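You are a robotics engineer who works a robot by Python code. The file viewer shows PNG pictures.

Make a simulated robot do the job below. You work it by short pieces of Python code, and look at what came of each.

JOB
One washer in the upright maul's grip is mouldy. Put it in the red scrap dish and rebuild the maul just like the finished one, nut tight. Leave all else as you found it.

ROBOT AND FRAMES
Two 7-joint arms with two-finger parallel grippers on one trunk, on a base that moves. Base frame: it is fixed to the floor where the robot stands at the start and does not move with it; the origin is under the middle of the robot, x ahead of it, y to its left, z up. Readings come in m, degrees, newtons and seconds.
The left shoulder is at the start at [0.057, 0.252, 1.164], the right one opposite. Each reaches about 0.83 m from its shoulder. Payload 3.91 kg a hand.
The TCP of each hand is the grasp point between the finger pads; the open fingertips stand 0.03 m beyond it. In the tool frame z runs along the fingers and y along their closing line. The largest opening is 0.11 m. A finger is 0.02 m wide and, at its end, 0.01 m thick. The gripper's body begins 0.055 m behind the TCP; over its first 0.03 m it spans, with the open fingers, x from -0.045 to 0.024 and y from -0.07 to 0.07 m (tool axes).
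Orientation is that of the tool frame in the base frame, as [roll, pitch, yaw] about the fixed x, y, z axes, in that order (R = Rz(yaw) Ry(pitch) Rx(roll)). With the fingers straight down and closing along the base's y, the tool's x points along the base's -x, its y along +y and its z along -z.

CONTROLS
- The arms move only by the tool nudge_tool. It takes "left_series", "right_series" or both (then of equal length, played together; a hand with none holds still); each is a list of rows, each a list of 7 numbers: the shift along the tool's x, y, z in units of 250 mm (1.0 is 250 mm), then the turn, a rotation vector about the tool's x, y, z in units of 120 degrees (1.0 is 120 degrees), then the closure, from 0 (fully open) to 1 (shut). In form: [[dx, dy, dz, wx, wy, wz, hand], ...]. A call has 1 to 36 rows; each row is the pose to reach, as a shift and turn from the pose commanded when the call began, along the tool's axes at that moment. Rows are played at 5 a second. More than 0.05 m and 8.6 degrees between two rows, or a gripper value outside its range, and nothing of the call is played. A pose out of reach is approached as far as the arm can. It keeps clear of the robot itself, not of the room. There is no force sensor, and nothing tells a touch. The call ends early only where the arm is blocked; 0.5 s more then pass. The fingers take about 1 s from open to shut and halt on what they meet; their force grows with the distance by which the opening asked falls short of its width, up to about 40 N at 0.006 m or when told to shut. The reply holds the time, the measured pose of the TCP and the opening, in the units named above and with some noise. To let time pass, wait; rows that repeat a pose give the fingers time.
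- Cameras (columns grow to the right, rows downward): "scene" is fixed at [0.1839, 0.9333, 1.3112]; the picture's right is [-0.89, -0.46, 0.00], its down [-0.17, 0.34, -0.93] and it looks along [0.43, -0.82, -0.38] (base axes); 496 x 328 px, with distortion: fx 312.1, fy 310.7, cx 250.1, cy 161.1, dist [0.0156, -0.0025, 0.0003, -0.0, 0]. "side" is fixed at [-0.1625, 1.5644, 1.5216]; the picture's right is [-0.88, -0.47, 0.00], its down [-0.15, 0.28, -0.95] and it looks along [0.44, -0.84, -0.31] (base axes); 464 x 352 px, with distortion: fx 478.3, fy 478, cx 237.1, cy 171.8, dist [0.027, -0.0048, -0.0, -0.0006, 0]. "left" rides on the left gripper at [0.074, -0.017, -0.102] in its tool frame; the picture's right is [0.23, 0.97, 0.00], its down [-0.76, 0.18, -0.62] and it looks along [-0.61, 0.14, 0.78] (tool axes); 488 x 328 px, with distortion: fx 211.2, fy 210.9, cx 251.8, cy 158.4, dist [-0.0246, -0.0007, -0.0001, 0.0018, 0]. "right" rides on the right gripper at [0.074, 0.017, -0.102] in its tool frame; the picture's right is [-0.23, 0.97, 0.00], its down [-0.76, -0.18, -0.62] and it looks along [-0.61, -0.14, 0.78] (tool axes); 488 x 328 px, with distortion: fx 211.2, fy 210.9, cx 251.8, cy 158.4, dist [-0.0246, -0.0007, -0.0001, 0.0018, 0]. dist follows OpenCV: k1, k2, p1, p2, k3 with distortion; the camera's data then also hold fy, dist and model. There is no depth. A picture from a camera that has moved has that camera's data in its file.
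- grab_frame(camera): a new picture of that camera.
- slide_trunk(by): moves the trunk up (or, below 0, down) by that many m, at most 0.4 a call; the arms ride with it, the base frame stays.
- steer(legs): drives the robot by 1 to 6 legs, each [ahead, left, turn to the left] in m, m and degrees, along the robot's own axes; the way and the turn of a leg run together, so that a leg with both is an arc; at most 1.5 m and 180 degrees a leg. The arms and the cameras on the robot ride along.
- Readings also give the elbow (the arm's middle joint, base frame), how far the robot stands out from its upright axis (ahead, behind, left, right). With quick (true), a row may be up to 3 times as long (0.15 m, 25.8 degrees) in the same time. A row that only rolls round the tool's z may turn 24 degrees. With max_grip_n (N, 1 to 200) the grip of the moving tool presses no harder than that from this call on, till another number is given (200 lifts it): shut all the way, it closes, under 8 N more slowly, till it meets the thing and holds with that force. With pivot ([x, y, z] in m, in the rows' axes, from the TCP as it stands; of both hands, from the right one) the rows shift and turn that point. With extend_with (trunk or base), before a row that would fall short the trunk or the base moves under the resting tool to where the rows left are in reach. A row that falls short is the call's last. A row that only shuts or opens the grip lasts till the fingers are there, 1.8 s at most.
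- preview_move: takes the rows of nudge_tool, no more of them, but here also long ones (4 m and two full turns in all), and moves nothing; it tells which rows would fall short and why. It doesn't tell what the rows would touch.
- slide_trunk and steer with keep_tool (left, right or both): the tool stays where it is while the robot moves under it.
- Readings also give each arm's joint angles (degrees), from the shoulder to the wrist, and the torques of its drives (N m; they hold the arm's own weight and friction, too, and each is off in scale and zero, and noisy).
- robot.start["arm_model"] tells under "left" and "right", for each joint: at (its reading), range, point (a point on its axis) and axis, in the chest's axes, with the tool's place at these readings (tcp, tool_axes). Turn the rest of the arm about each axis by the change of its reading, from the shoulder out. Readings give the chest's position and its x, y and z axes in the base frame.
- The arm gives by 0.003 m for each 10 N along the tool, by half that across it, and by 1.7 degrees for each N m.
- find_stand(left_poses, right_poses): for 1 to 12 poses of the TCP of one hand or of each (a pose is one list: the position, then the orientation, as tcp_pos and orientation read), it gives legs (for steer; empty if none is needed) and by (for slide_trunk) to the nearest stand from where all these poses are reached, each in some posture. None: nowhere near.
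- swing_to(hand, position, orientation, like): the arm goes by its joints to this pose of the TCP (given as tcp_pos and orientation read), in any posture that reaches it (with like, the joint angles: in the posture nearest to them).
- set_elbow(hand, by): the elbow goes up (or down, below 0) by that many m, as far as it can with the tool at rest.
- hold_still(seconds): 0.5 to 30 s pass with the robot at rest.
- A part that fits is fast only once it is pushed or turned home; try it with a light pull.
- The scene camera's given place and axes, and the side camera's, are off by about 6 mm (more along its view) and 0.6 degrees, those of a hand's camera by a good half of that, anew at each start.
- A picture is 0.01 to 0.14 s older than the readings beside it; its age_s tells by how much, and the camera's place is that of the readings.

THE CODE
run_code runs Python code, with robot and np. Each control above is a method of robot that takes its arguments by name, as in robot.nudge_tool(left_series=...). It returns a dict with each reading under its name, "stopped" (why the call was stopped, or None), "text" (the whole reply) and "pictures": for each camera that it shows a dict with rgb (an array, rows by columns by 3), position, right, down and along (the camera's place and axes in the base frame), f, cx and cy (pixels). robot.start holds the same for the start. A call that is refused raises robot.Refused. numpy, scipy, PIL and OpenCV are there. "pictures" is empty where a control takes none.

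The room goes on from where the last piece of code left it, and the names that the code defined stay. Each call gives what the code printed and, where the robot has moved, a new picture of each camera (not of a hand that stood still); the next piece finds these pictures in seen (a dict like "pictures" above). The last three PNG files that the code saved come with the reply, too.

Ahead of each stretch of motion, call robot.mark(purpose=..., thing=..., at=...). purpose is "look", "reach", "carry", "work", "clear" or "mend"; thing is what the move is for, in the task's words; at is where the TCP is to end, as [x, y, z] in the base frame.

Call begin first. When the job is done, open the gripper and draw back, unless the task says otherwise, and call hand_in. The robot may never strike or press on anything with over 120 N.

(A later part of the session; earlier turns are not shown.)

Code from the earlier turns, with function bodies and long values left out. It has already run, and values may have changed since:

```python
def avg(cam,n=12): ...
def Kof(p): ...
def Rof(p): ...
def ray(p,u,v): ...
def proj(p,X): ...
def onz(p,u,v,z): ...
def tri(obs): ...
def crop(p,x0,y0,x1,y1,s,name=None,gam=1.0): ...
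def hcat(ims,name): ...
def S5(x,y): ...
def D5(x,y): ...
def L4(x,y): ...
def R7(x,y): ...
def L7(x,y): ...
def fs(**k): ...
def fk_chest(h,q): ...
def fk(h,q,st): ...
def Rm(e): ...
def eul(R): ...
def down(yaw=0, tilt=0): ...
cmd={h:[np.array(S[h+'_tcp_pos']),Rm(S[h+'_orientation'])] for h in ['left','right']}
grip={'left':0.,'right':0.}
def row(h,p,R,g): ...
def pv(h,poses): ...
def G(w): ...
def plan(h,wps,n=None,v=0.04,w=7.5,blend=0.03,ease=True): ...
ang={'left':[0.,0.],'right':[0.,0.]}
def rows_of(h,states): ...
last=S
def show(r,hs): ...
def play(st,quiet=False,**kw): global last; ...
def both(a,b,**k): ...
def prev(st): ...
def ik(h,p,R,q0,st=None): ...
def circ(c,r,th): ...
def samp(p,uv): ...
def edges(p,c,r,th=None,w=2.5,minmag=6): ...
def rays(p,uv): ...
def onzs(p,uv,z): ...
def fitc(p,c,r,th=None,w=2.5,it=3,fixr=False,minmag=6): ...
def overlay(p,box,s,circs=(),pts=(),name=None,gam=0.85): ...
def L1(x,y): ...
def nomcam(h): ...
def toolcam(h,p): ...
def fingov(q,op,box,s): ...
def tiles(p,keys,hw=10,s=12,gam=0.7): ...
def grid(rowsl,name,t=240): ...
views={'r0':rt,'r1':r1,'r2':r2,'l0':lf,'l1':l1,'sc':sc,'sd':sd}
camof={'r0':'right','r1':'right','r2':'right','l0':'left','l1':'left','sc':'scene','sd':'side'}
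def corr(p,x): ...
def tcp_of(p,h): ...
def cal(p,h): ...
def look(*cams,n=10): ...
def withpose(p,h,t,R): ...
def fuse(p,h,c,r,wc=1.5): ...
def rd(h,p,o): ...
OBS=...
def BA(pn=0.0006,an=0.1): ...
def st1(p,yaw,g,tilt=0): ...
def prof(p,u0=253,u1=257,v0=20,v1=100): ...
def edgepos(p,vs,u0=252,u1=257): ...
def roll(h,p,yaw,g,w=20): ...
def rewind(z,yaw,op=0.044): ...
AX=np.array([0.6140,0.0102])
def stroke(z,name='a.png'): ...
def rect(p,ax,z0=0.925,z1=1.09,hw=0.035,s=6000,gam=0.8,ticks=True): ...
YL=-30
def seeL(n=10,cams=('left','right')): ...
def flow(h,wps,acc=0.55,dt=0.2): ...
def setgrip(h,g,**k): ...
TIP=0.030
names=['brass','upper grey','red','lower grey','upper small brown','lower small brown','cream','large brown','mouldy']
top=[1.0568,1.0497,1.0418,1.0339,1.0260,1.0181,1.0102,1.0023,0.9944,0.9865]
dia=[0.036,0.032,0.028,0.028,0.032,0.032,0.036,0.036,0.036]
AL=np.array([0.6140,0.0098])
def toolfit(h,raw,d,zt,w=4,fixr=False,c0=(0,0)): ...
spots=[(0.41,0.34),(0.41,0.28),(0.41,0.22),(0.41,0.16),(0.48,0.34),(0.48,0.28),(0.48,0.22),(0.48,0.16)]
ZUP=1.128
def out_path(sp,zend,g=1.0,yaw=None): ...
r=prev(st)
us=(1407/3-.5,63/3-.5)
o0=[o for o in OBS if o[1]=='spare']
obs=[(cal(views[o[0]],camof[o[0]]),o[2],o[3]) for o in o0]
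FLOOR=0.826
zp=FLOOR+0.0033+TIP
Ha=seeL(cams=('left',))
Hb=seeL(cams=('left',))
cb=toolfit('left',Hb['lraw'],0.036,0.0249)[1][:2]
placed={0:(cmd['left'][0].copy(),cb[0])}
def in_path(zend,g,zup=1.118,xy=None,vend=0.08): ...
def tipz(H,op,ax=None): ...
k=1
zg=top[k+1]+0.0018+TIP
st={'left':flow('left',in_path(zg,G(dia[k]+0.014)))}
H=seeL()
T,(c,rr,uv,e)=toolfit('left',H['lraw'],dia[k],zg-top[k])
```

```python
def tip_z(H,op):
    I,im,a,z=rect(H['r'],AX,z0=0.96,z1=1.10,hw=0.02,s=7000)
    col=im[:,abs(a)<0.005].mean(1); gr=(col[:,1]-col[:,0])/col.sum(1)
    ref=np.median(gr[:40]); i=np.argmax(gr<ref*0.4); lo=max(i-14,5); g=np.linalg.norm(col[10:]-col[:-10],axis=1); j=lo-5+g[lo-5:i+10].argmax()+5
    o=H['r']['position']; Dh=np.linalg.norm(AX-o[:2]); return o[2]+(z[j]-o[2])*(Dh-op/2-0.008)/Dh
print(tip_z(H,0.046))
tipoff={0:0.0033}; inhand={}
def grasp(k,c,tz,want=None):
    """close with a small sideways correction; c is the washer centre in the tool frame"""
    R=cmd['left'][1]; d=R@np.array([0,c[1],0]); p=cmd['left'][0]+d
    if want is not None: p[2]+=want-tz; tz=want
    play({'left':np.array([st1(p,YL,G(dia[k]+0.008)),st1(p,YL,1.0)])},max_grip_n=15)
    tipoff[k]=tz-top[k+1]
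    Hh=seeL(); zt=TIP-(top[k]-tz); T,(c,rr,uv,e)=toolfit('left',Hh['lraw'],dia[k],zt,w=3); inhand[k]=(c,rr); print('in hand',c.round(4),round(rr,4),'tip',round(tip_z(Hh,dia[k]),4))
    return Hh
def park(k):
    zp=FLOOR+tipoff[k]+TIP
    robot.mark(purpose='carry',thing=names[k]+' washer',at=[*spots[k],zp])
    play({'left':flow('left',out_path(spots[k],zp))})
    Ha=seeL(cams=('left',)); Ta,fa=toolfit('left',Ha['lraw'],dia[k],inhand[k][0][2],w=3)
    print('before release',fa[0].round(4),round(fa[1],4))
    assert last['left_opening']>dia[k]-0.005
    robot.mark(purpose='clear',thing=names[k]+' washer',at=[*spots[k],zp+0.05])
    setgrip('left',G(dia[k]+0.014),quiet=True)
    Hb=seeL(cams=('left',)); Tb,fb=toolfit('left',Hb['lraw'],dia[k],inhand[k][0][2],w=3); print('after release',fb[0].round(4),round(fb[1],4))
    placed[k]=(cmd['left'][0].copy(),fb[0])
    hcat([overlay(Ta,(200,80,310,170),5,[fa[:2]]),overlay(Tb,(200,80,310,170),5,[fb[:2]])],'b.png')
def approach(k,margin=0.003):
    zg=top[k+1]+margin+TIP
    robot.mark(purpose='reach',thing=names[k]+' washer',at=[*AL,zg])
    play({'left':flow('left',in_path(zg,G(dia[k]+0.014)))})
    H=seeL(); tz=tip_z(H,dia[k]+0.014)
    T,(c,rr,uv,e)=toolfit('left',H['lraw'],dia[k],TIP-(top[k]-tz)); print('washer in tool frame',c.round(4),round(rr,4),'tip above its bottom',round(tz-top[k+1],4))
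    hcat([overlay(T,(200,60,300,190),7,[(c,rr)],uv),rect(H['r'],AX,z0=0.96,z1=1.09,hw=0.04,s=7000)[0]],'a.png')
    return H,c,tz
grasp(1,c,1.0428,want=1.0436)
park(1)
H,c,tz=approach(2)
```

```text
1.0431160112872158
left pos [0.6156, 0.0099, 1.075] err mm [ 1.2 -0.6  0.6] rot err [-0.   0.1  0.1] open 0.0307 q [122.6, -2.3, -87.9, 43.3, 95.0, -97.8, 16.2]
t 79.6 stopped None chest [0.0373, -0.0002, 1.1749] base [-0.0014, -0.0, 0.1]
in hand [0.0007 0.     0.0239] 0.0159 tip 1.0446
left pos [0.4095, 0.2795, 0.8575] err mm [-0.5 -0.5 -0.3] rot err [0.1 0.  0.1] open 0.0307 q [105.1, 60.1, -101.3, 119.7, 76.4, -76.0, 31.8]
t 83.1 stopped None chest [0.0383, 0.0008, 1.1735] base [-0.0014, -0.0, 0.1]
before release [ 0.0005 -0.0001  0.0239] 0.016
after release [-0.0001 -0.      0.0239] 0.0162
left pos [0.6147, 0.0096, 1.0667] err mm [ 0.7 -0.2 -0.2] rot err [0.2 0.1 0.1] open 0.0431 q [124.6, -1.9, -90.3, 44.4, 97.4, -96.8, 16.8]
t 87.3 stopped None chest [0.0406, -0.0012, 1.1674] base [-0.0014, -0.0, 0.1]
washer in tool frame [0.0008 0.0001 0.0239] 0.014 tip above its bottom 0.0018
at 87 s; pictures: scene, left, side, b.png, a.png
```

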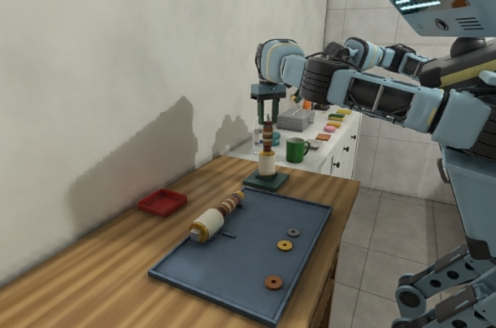

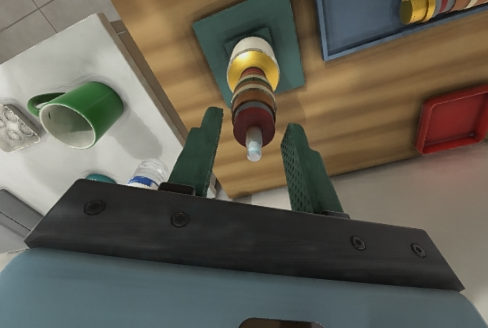

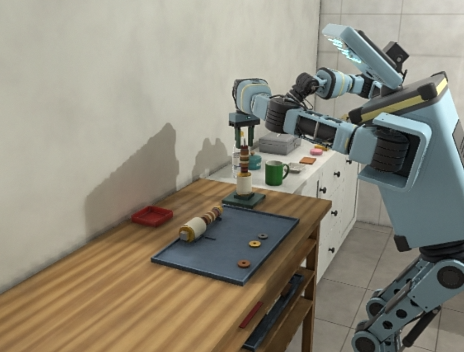

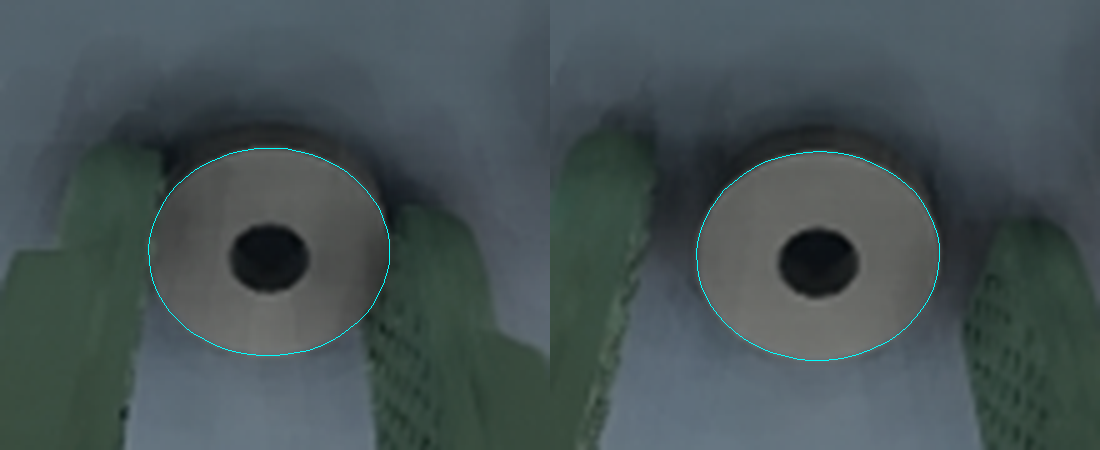

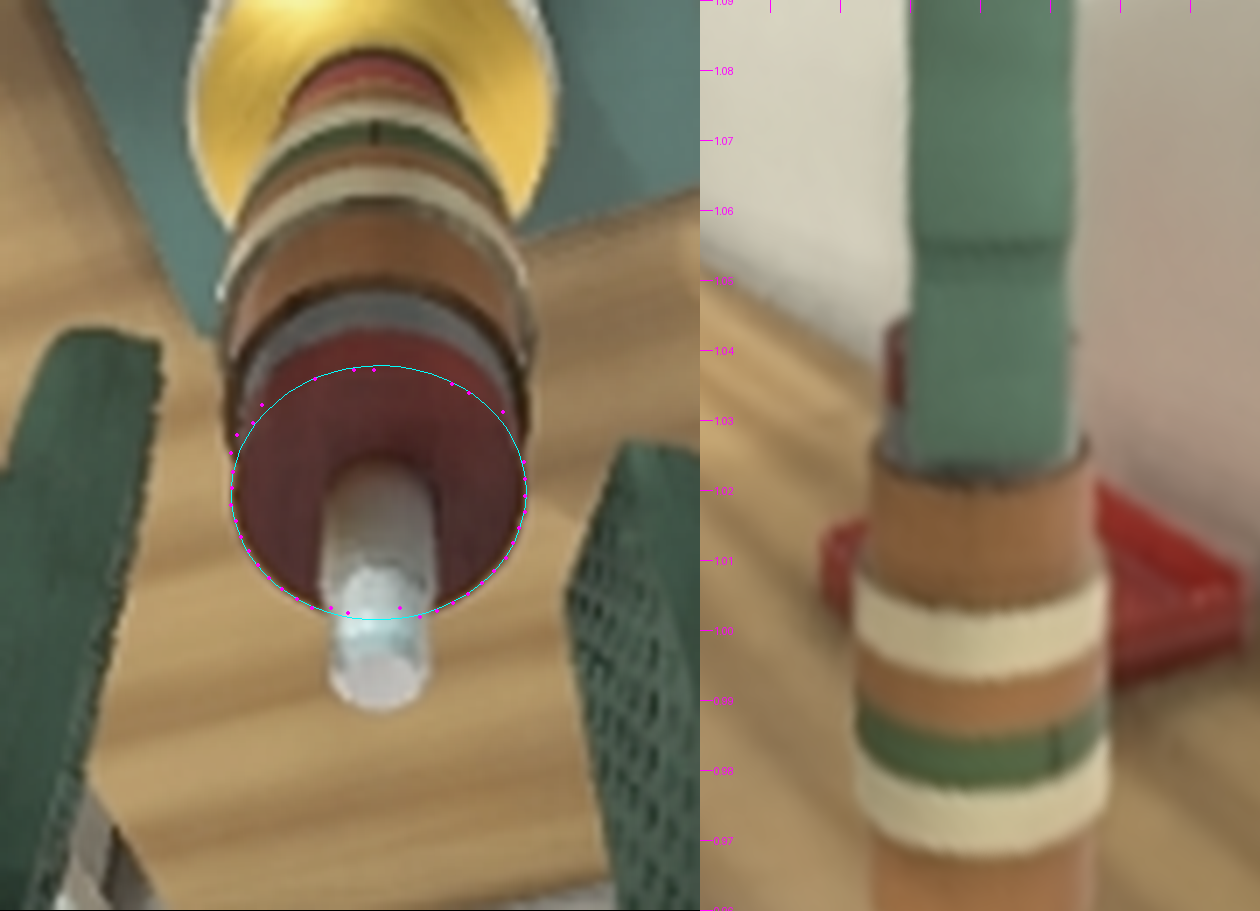

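```python
def grasp(k,c,tz,want=None):
    R=cmd['left'][1]; d=R@np.array([0,c[1],0]) if abs(c[1])>0.0004 else np.zeros(3); p=cmd['left'][0]+d
    if want is not None: p[2]+=want-tz; tz=want
    rows=[st1(p,YL,1.0)]
    if np.linalg.norm(p-cmd['left'][0])>1e-5: rows=[st1(p,YL,G(dia[k]+0.008))]+rows
    play({'left':np.array(rows)},max_grip_n=15)
    Hh=seeL(); t2=tip_z(Hh,dia[k]); tz=(tz+t2)/2 if abs(t2-tz)<0.002 else tz
    tipoff[k]=tz-top[k+1]
    zt=TIP-(top[k]-tz); T,(c,rr,uv,e)=toolfit('left',Hh['lraw'],dia[k],zt,w=3); inhand[k]=(c,rr); print('in hand',c.round(4),round(rr,4),'tip off',round(t2-top[k+1],4))
    assert abs(last['left_opening']-(dia[k]-0.0014))<0.0012 and tipoff[k]>0.0008
    return Hh
FLOOR=0.8263
tipoff[1]=0.0028
grasp(2,c,tz)
park(2)
H,c,tz=approach(3,0.0035)
```

```text
left pos [0.6144, 0.0094, 1.0667] err mm [ 0.4 -0.4 -0.2] rot err [0.2 0.1 0.1] open 0.027 q [124.6, -1.9, -90.3, 44.6, 97.4, -96.8, 16.9]
t 89.2 stopped None chest [0.0405, -0.0012, 1.1674] base [-0.0014, -0.0, 0.1]
in hand [0.0004 0.0001 0.0241] 0.014 tip off 0.0022
left pos [0.4096, 0.2193, 0.8579] err mm [-0.4 -0.7 -0.4] rot err [ 0.2  0.1 -0.1] open 0.027 q [105.4, 51.1, -100.4, 120.2, 76.3, -78.2, 40.9]
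t 92.8 stopped None chest [0.0394, 0.0007, 1.1703] base [-0.0014, -0.0, 0.1]
before release [0.0003 0.0001 0.0241] 0.014
after release [ 0.0008 -0.0002  0.0241] 0.0139
left pos [0.6144, 0.0114, 1.058] err mm [ 0.4  1.6 -1.5] rot err [ 0.2  0.1 -0.1] open 0.0418 q [124.8, -1.3, -91.0, 45.8, 97.9, -96.2, 17.3]
t 97.0 stopped None chest [0.041, 0.0003, 1.1647] base [-0.0014, -0.0, 0.1]
washer in tool frame [-0.0003  0.0024  0.098 ] 0.014 tip above its bottom 0.0759
at 97 s; pictures: scene, left, side, b.png, a.png
```

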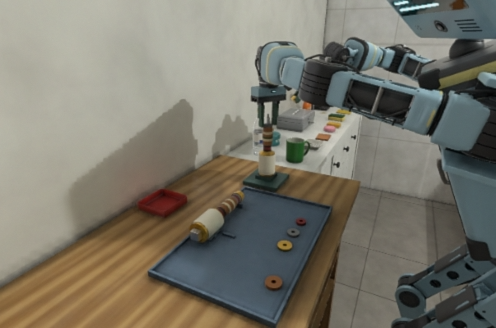

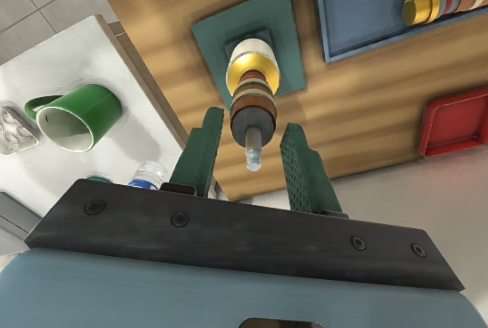

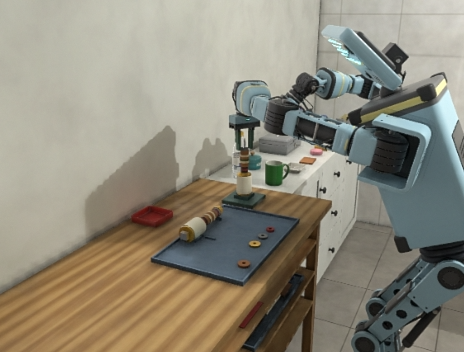

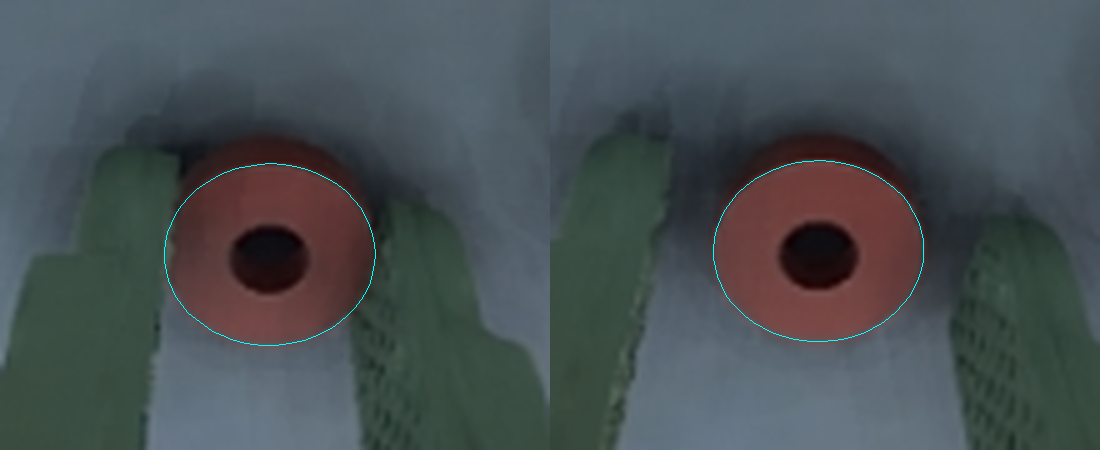

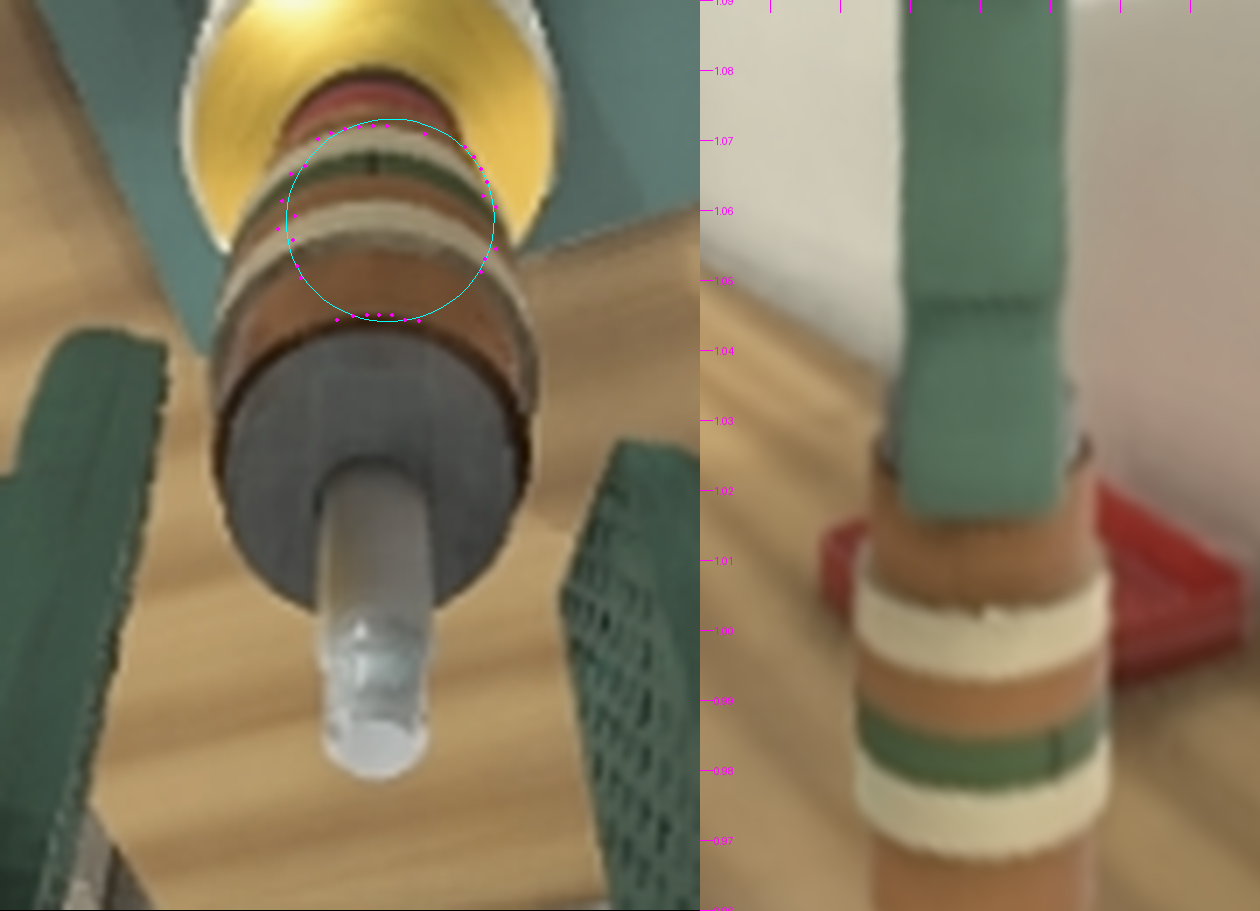

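```python
def tip_z(H,op):
    o=H['r']['position']; Dh=np.linalg.norm(AX-o[:2]); f=(Dh-op/2-0.008)/Dh
    za=o[2]+(cmd['left'][0][2]-TIP-o[2])/f
    I,im,a,z=rect(H['r'],AX,z0=za-0.008,z1=za+0.02,hw=0.02,s=7000)
    col=im[:,abs(a)<0.005].mean(1); ref=np.median(col[:70],0); dev=np.linalg.norm(col/col.sum(1)[:,None]-ref/ref.sum(),axis=1)
    i=70+np.argmax(dev[70:]>0.045); lo=i-14; g=np.linalg.norm(col[10:]-col[:-10],axis=1); j=lo-5+g[lo-5:i+6].argmax()+5
    return o[2]+(z[j]-o[2])*f
k=3; tz=tip_z(H,dia[k]+0.014); T,(c,rr,uv,e)=toolfit('left',H['lraw'],dia[k],TIP-(top[k]-tz),w=2.5); print(tz-top[k+1],c,rr)
assert 0.0015<tz-top[k+1]<0.004 and abs(c[1])<0.002
grasp(3,c,tz)
park(3)
H,c,tz=approach(4,0.0035)
```

```text
0.0026040976909949 [-0.00016246 -0.00056782  0.0247041 ] 0.014096727345374831
left pos [0.6142, 0.011, 1.058] err mm [ 0.5  1.7 -1.5] rot err [ 0.2  0.1 -0.1] open 0.027 q [124.8, -1.3, -90.9, 45.9, 97.9, -96.2, 17.4]
t 98.7 stopped None chest [0.0409, 0.0003, 1.1647] base [-0.0014, -0.0, 0.1]
in hand [-0.0004  0.0001  0.0248] 0.014 tip off 0.0027
left pos [0.4084, 0.1601, 0.8595] err mm [-1.6  0.1  0.5] rot err [0.3 0.1 0.2] open 0.027 q [106.4, 41.2, -100.9, 118.5, 76.6, -79.1, 49.5]
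t 102.5 stopped None chest [0.0401, -0.0006, 1.1684] base [-0.0014, -0.0, 0.1]
before release [-0.0005  0.      0.0248] 0.0141
after release [-0.0001 -0.      0.0248] 0.014
left pos [0.6159, 0.0077, 1.0512] err mm [ 1.9 -2.1 -0.4] rot err [ 0.2 -0.1  0.2] open 0.0456 q [123.2, -1.6, -89.4, 45.5, 95.5, -96.2, 17.7]
t 106.6 stopped None chest [0.0416, 0.0006, 1.1647] base [-0.0014, -0.0, 0.1]
washer in tool frame [0.0024 0.0001 0.0242] 0.016 tip above its bottom 0.0021
at 107 s; pictures: scene, left, side, b.png, a.png
```

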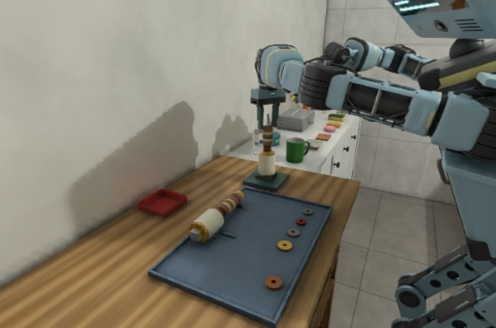

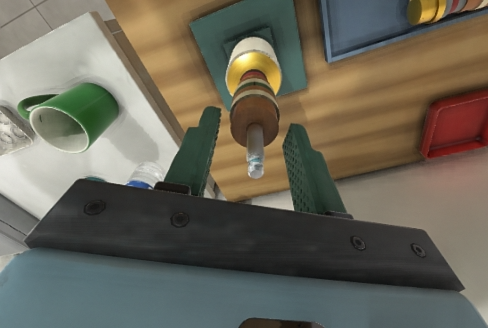

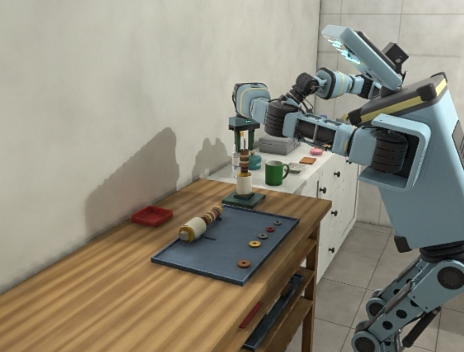

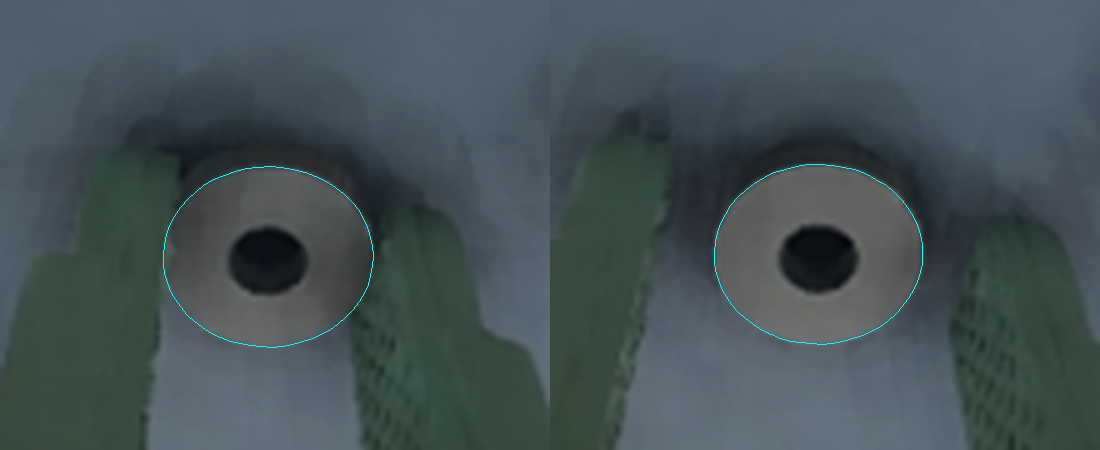

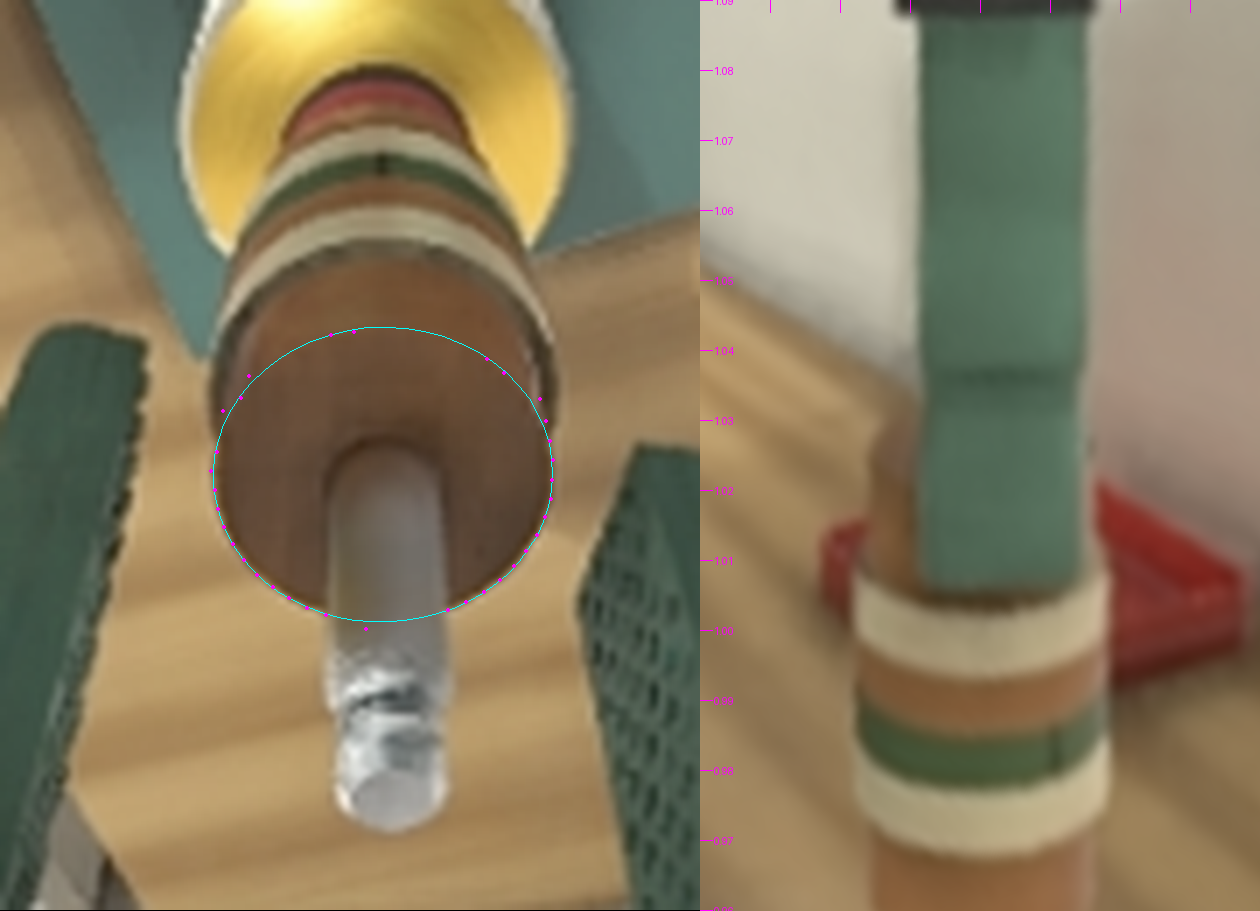

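```python
FLOOR=0.826
grasp(4,c,tz)
k=4; zp=FLOOR+tipoff[k]+TIP
robot.mark(purpose='carry',thing=names[k]+' washer',at=[*spots[k],zp])
play({'left':flow('left',out_path(spots[k],zp+0.013))})
Hh=seeL()
hcat([crop(Hh['l'],200,70,310,180,7,None,0.8),rect(Hh['r'],AX,z0=0.96,z1=1.09,hw=0.04,s=7000)[0]],'a.png')
```

```text
left pos [0.6159, 0.0076, 1.0511] err mm [ 1.9 -2.2 -0.5] rot err [ 0.2 -0.1  0.2] open 0.0305 q [123.2, -1.6, -89.4, 45.5, 95.4, -96.2, 17.7]
t 108.3 stopped None chest [0.0414, 0.0006, 1.1647] base [-0.0014, -0.0, 0.1]
in hand [0.0023 0.     0.0244] 0.0159 tip off 0.0025
left pos [0.4801, 0.3389, 0.8697] err mm [ 0.1 -1.1 -1.6] rot err [-0.  0.  0.] open 0.0305 q [107.1, 60.5, -97.4, 103.9, 82.9, -77.4, 14.6]
t 112.4 stopped None chest [0.0401, 0.0006, 1.168] base [-0.0014, -0.0, 0.1]
at 112 s; pictures: scene, left, side, a.png
```

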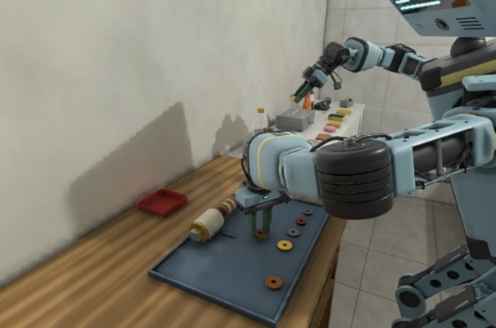

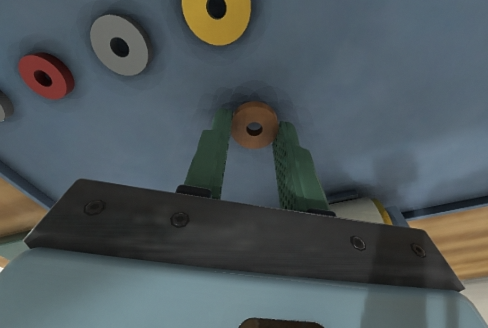

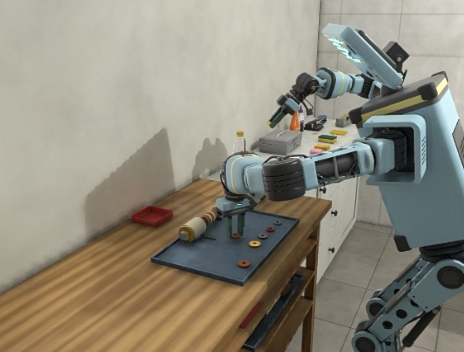

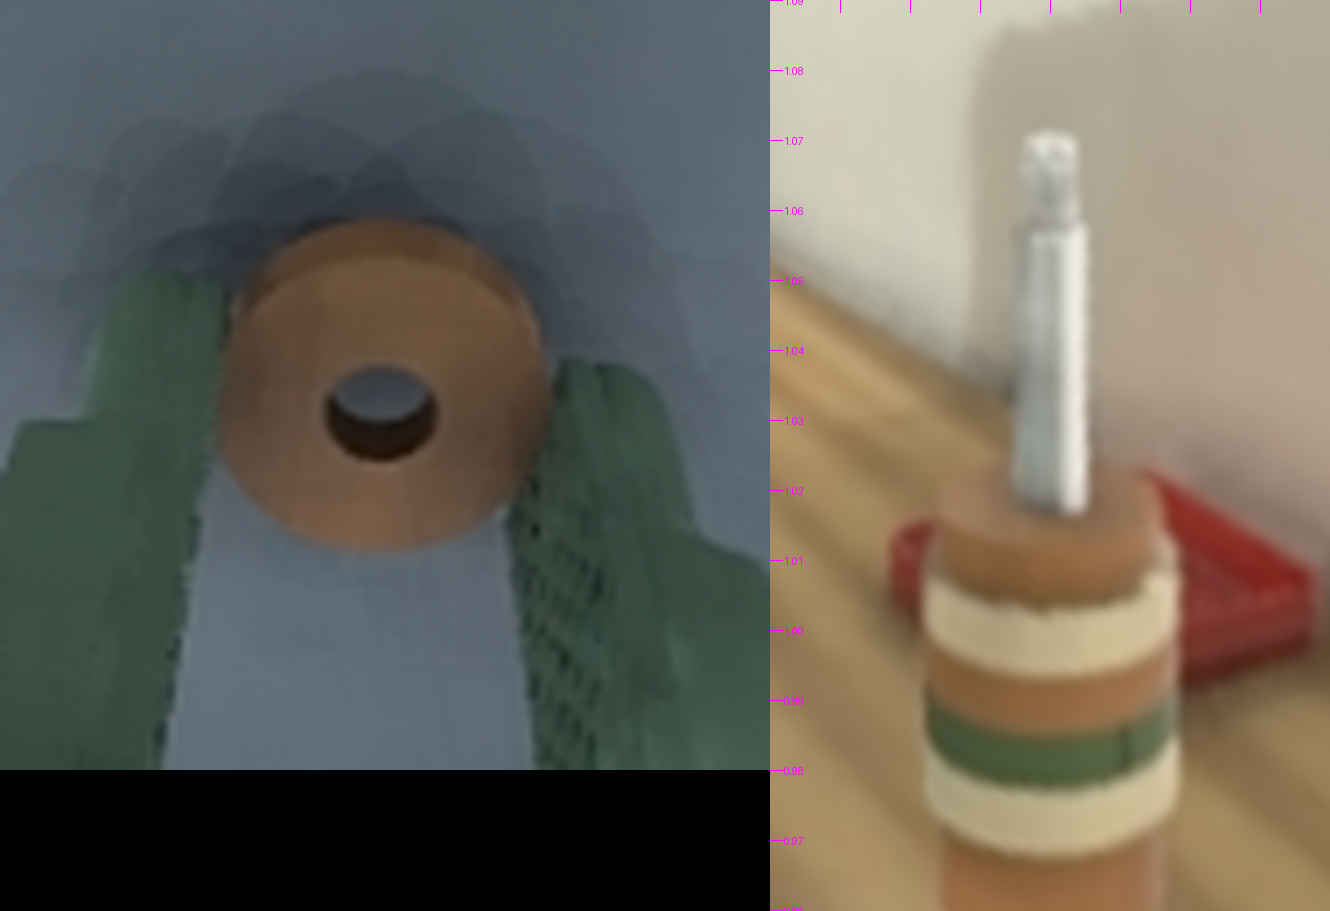

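```python
def release(k):
    Ha=seeL(cams=('left',)); Ta,fa=toolfit('left',Ha['lraw'],dia[k],inhand[k][0][2],w=3)
    print('before release',fa[0].round(4),round(fa[1],4))
    robot.mark(purpose='clear',thing=names[k]+' washer',at=[*spots[k],cmd['left'][0][2]+0.05])
    setgrip('left',G(dia[k]+0.014),quiet=True)
    Hb=seeL(cams=('left',)); Tb,fb=toolfit('left',Hb['lraw'],dia[k],inhand[k][0][2],w=3); print('after release',fb[0].round(4),round(fb[1],4))
    placed[k]=(cmd['left'][0].copy(),fb[0])
    hcat([overlay(Ta,(200,80,310,170),5,[fa[:2]]),overlay(Tb,(200,80,310,170),5,[fb[:2]])],'b.png')
play({'left':flow('left',[([*spots[k],zp],YL,0,1.0,0.05,0)])})
release(4)
AL=np.array([0.6136,0.0102])
H,c,tz=approach(5,0.0036)
```

```text
left pos [0.48, 0.3388, 0.8577] err mm [ 0.  -1.2 -0.6] rot err [-0.  0.  0.] open 0.0305 q [105.7, 60.1, -97.7, 103.3, 81.9, -76.1, 14.6]
t 113.3 stopped None chest [0.04, 0.0005, 1.1681] base [-0.0014, -0.0, 0.1]
before release [0.0022 0.0001 0.0244] 0.0161
after release [0.0013 0.0001 0.0244] 0.0162
left pos [0.6129, 0.009, 1.0428] err mm [-0.7 -1.2 -1. ] rot err [-0.  0.  0.] open 0.0457 q [122.1, -0.5, -89.0, 47.6, 94.8, -95.7, 18.5]
t 117.8 stopped None chest [0.0408, -0.0004, 1.1649] base [-0.0014, -0.0, 0.1]
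washer in tool frame [ 0.0013 -0.0006  0.0249] 0.0173 tip above its bottom 0.0028
at 118 s; pictures: scene, left, side, b.png, a.png
```

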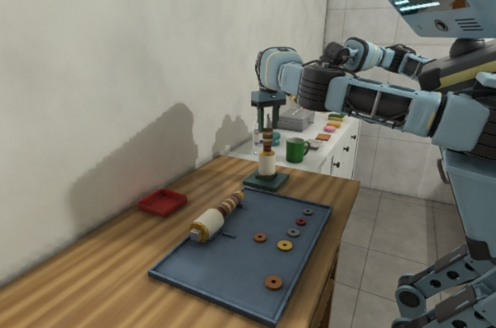

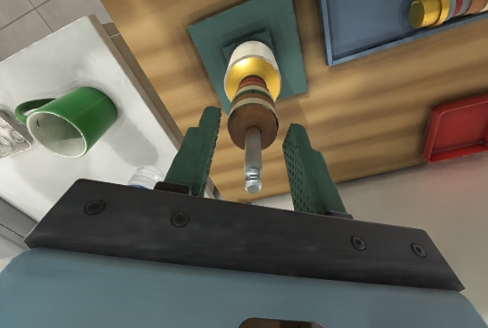

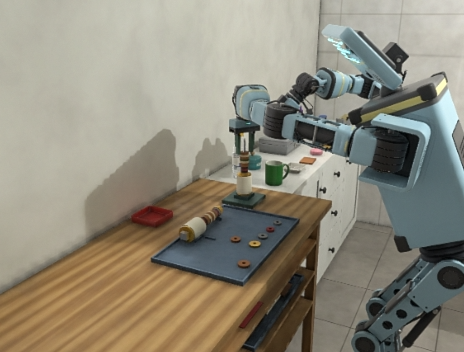

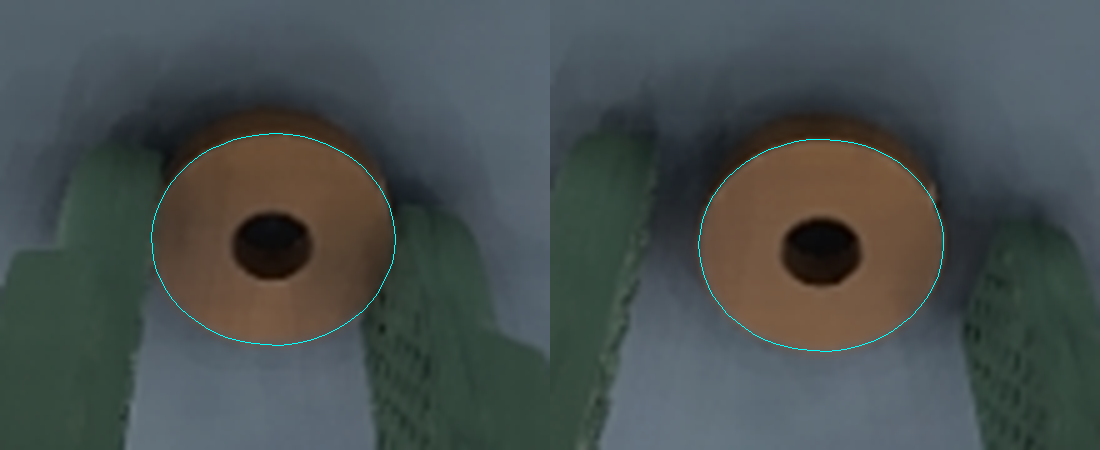

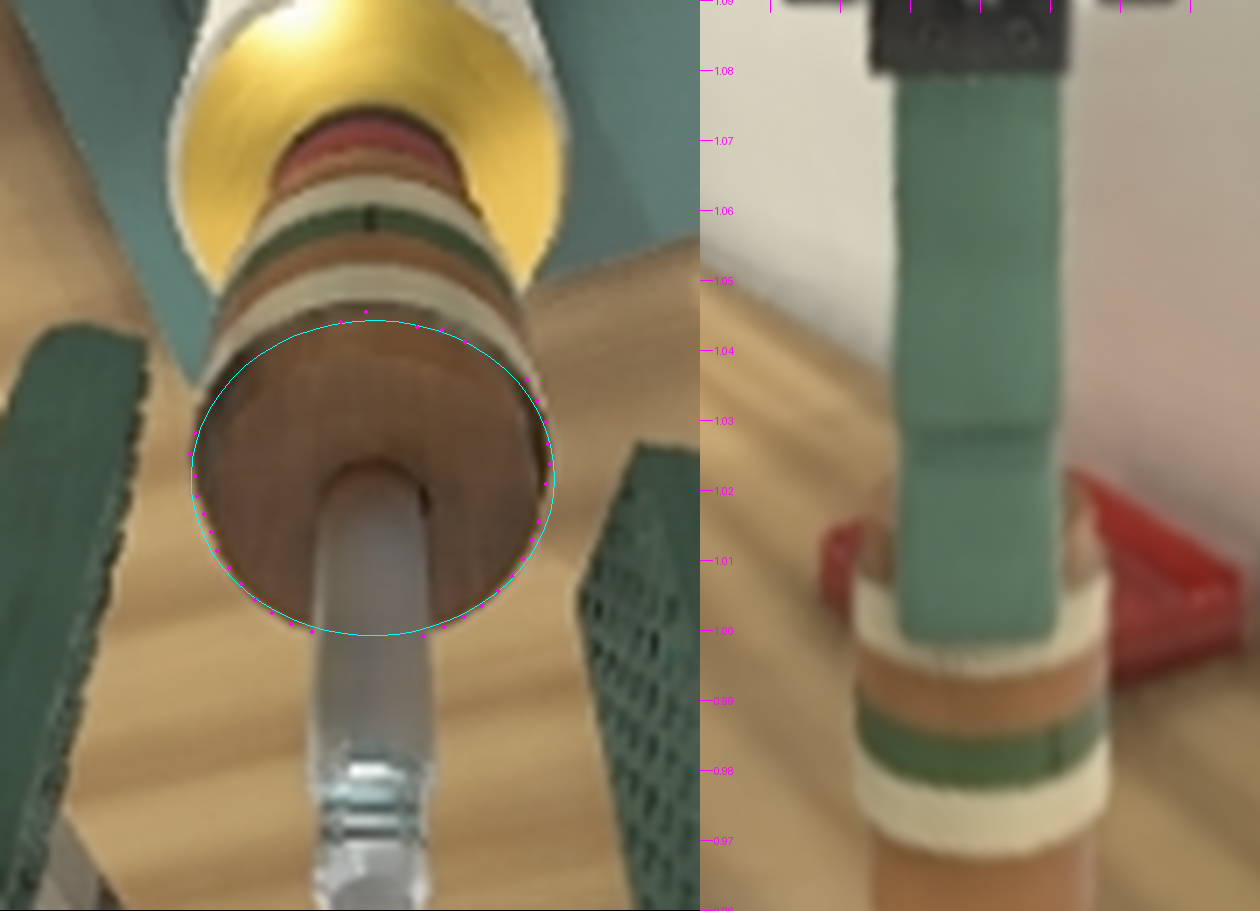

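```python
FLOOR=0.8265
grasp(5,c,tz)
park(5)
H,c,tz=approach(6,0.0036)
```

```text
left pos [0.6131, 0.0099, 1.0435] err mm [-0.2  0.2 -0.3] rot err [-0.   0.   0.1] open 0.0305 q [122.1, -0.7, -89.0, 47.3, 94.7, -95.7, 18.5]
t 119.8 stopped None chest [0.0408, -0.0004, 1.1649] base [-0.0014, -0.0, 0.1]
in hand [-0.0001  0.0001  0.0247] 0.016 tip off 0.0024
left pos [0.4805, 0.2793, 0.8585] err mm [ 0.5 -0.7 -0.6] rot err [-0.  0.  0.] open 0.0305 q [105.9, 53.2, -97.7, 105.2, 80.8, -77.4, 23.4]
t 123.9 stopped None chest [0.0409, 0.0003, 1.1666] base [-0.0014, -0.0, 0.1]
before release [-0.0001 -0.      0.0247] 0.016
after release [-0.0003 -0.0001  0.0247] 0.016
left pos [0.6142, 0.01, 1.0352] err mm [ 0.6 -0.2 -0.7] rot err [ 0.  -0.1  0. ] open 0.0498 q [121.6, -0.2, -90.7, 48.4, 95.5, -94.1, 18.9]
t 128.3 stopped None chest [0.0407, -0.0007, 1.1666] base [-0.0014, -0.0, 0.1]
washer in tool frame [ 0.0003 -0.0003  0.0233] 0.018 tip above its bottom 0.0012
at 128 s; pictures: scene, left, side, b.png, a.png
```

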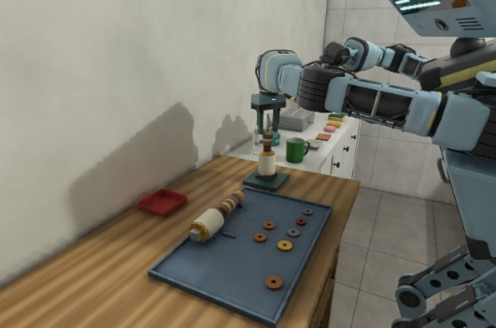

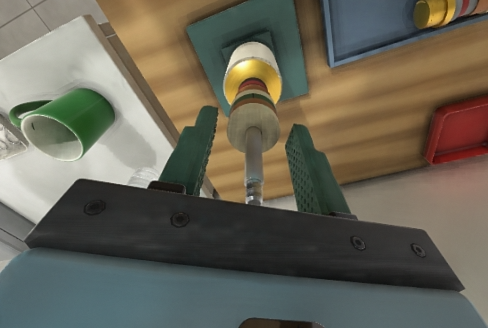

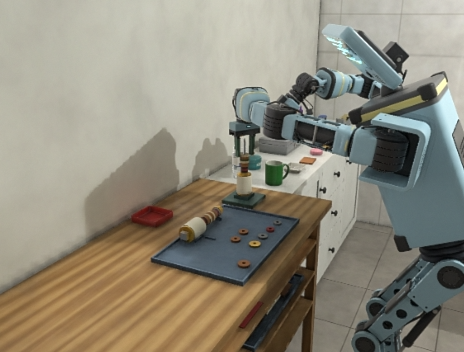

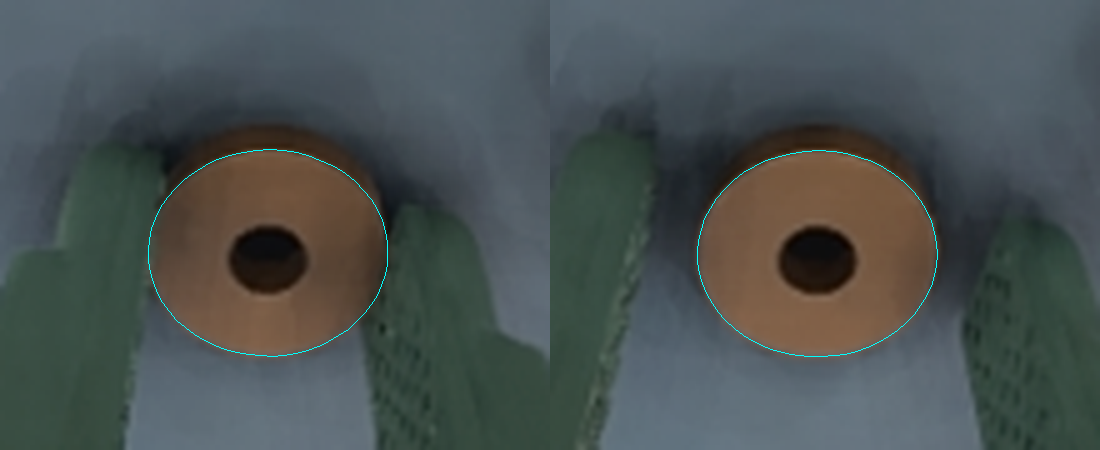

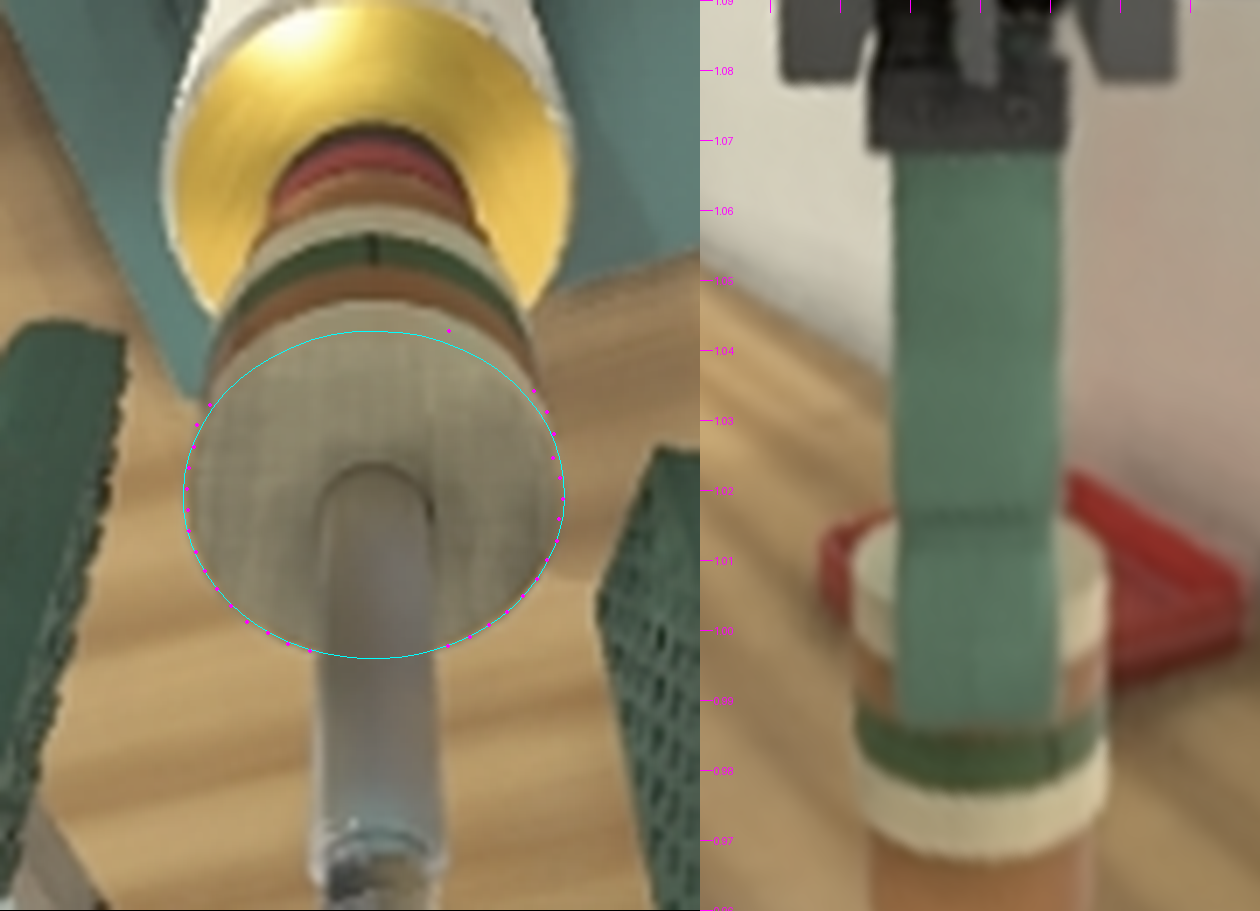

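```python
Hh=grasp(6,c,tz,want=tz+0.0013)
park(6)
H,c,tz=approach(7,0.0042)
```

```text
left pos [0.6139, 0.0106, 1.035] err mm [ 0.3  0.4 -2.2] rot err [ 0.  -0.1  0. ] open 0.0348 q [121.7, -0.4, -90.5, 47.9, 95.4, -94.2, 18.6]
t 130.4 stopped None chest [0.0407, -0.0007, 1.1666] base [-0.0014, -0.0, 0.1]
in hand [-0.0001 -0.      0.0254] 0.0179 tip off 0.004
left pos [0.4827, 0.2185, 0.8596] err mm [ 2.7 -1.5 -0.2] rot err [-0.1 -0.1  0. ] open 0.0348 q [105.6, 45.3, -97.4, 104.8, 80.2, -78.3, 30.9]
t 134.3 stopped None chest [0.0393, -0.0006, 1.1683] base [-0.0014, -0.0, 0.1]
before release [-0.0001 -0.0001  0.0254] 0.018
after release [-0.0003  0.      0.0254] 0.018
left pos [0.6131, 0.0106, 1.0272] err mm [-0.5  0.4 -1.4] rot err [ 0.  -0.1  0. ] open 0.0505 q [120.8, -0.3, -90.6, 48.3, 95.0, -93.6, 18.7]
t 138.6 stopped None chest [0.039, 0.0007, 1.1676] base [-0.0014, -0.0, 0.1]
washer in tool frame [0.0005 0.     0.0237] 0.0178 tip above its bottom 0.0016
at 139 s; pictures: scene, left, side, b.png, a.png
```

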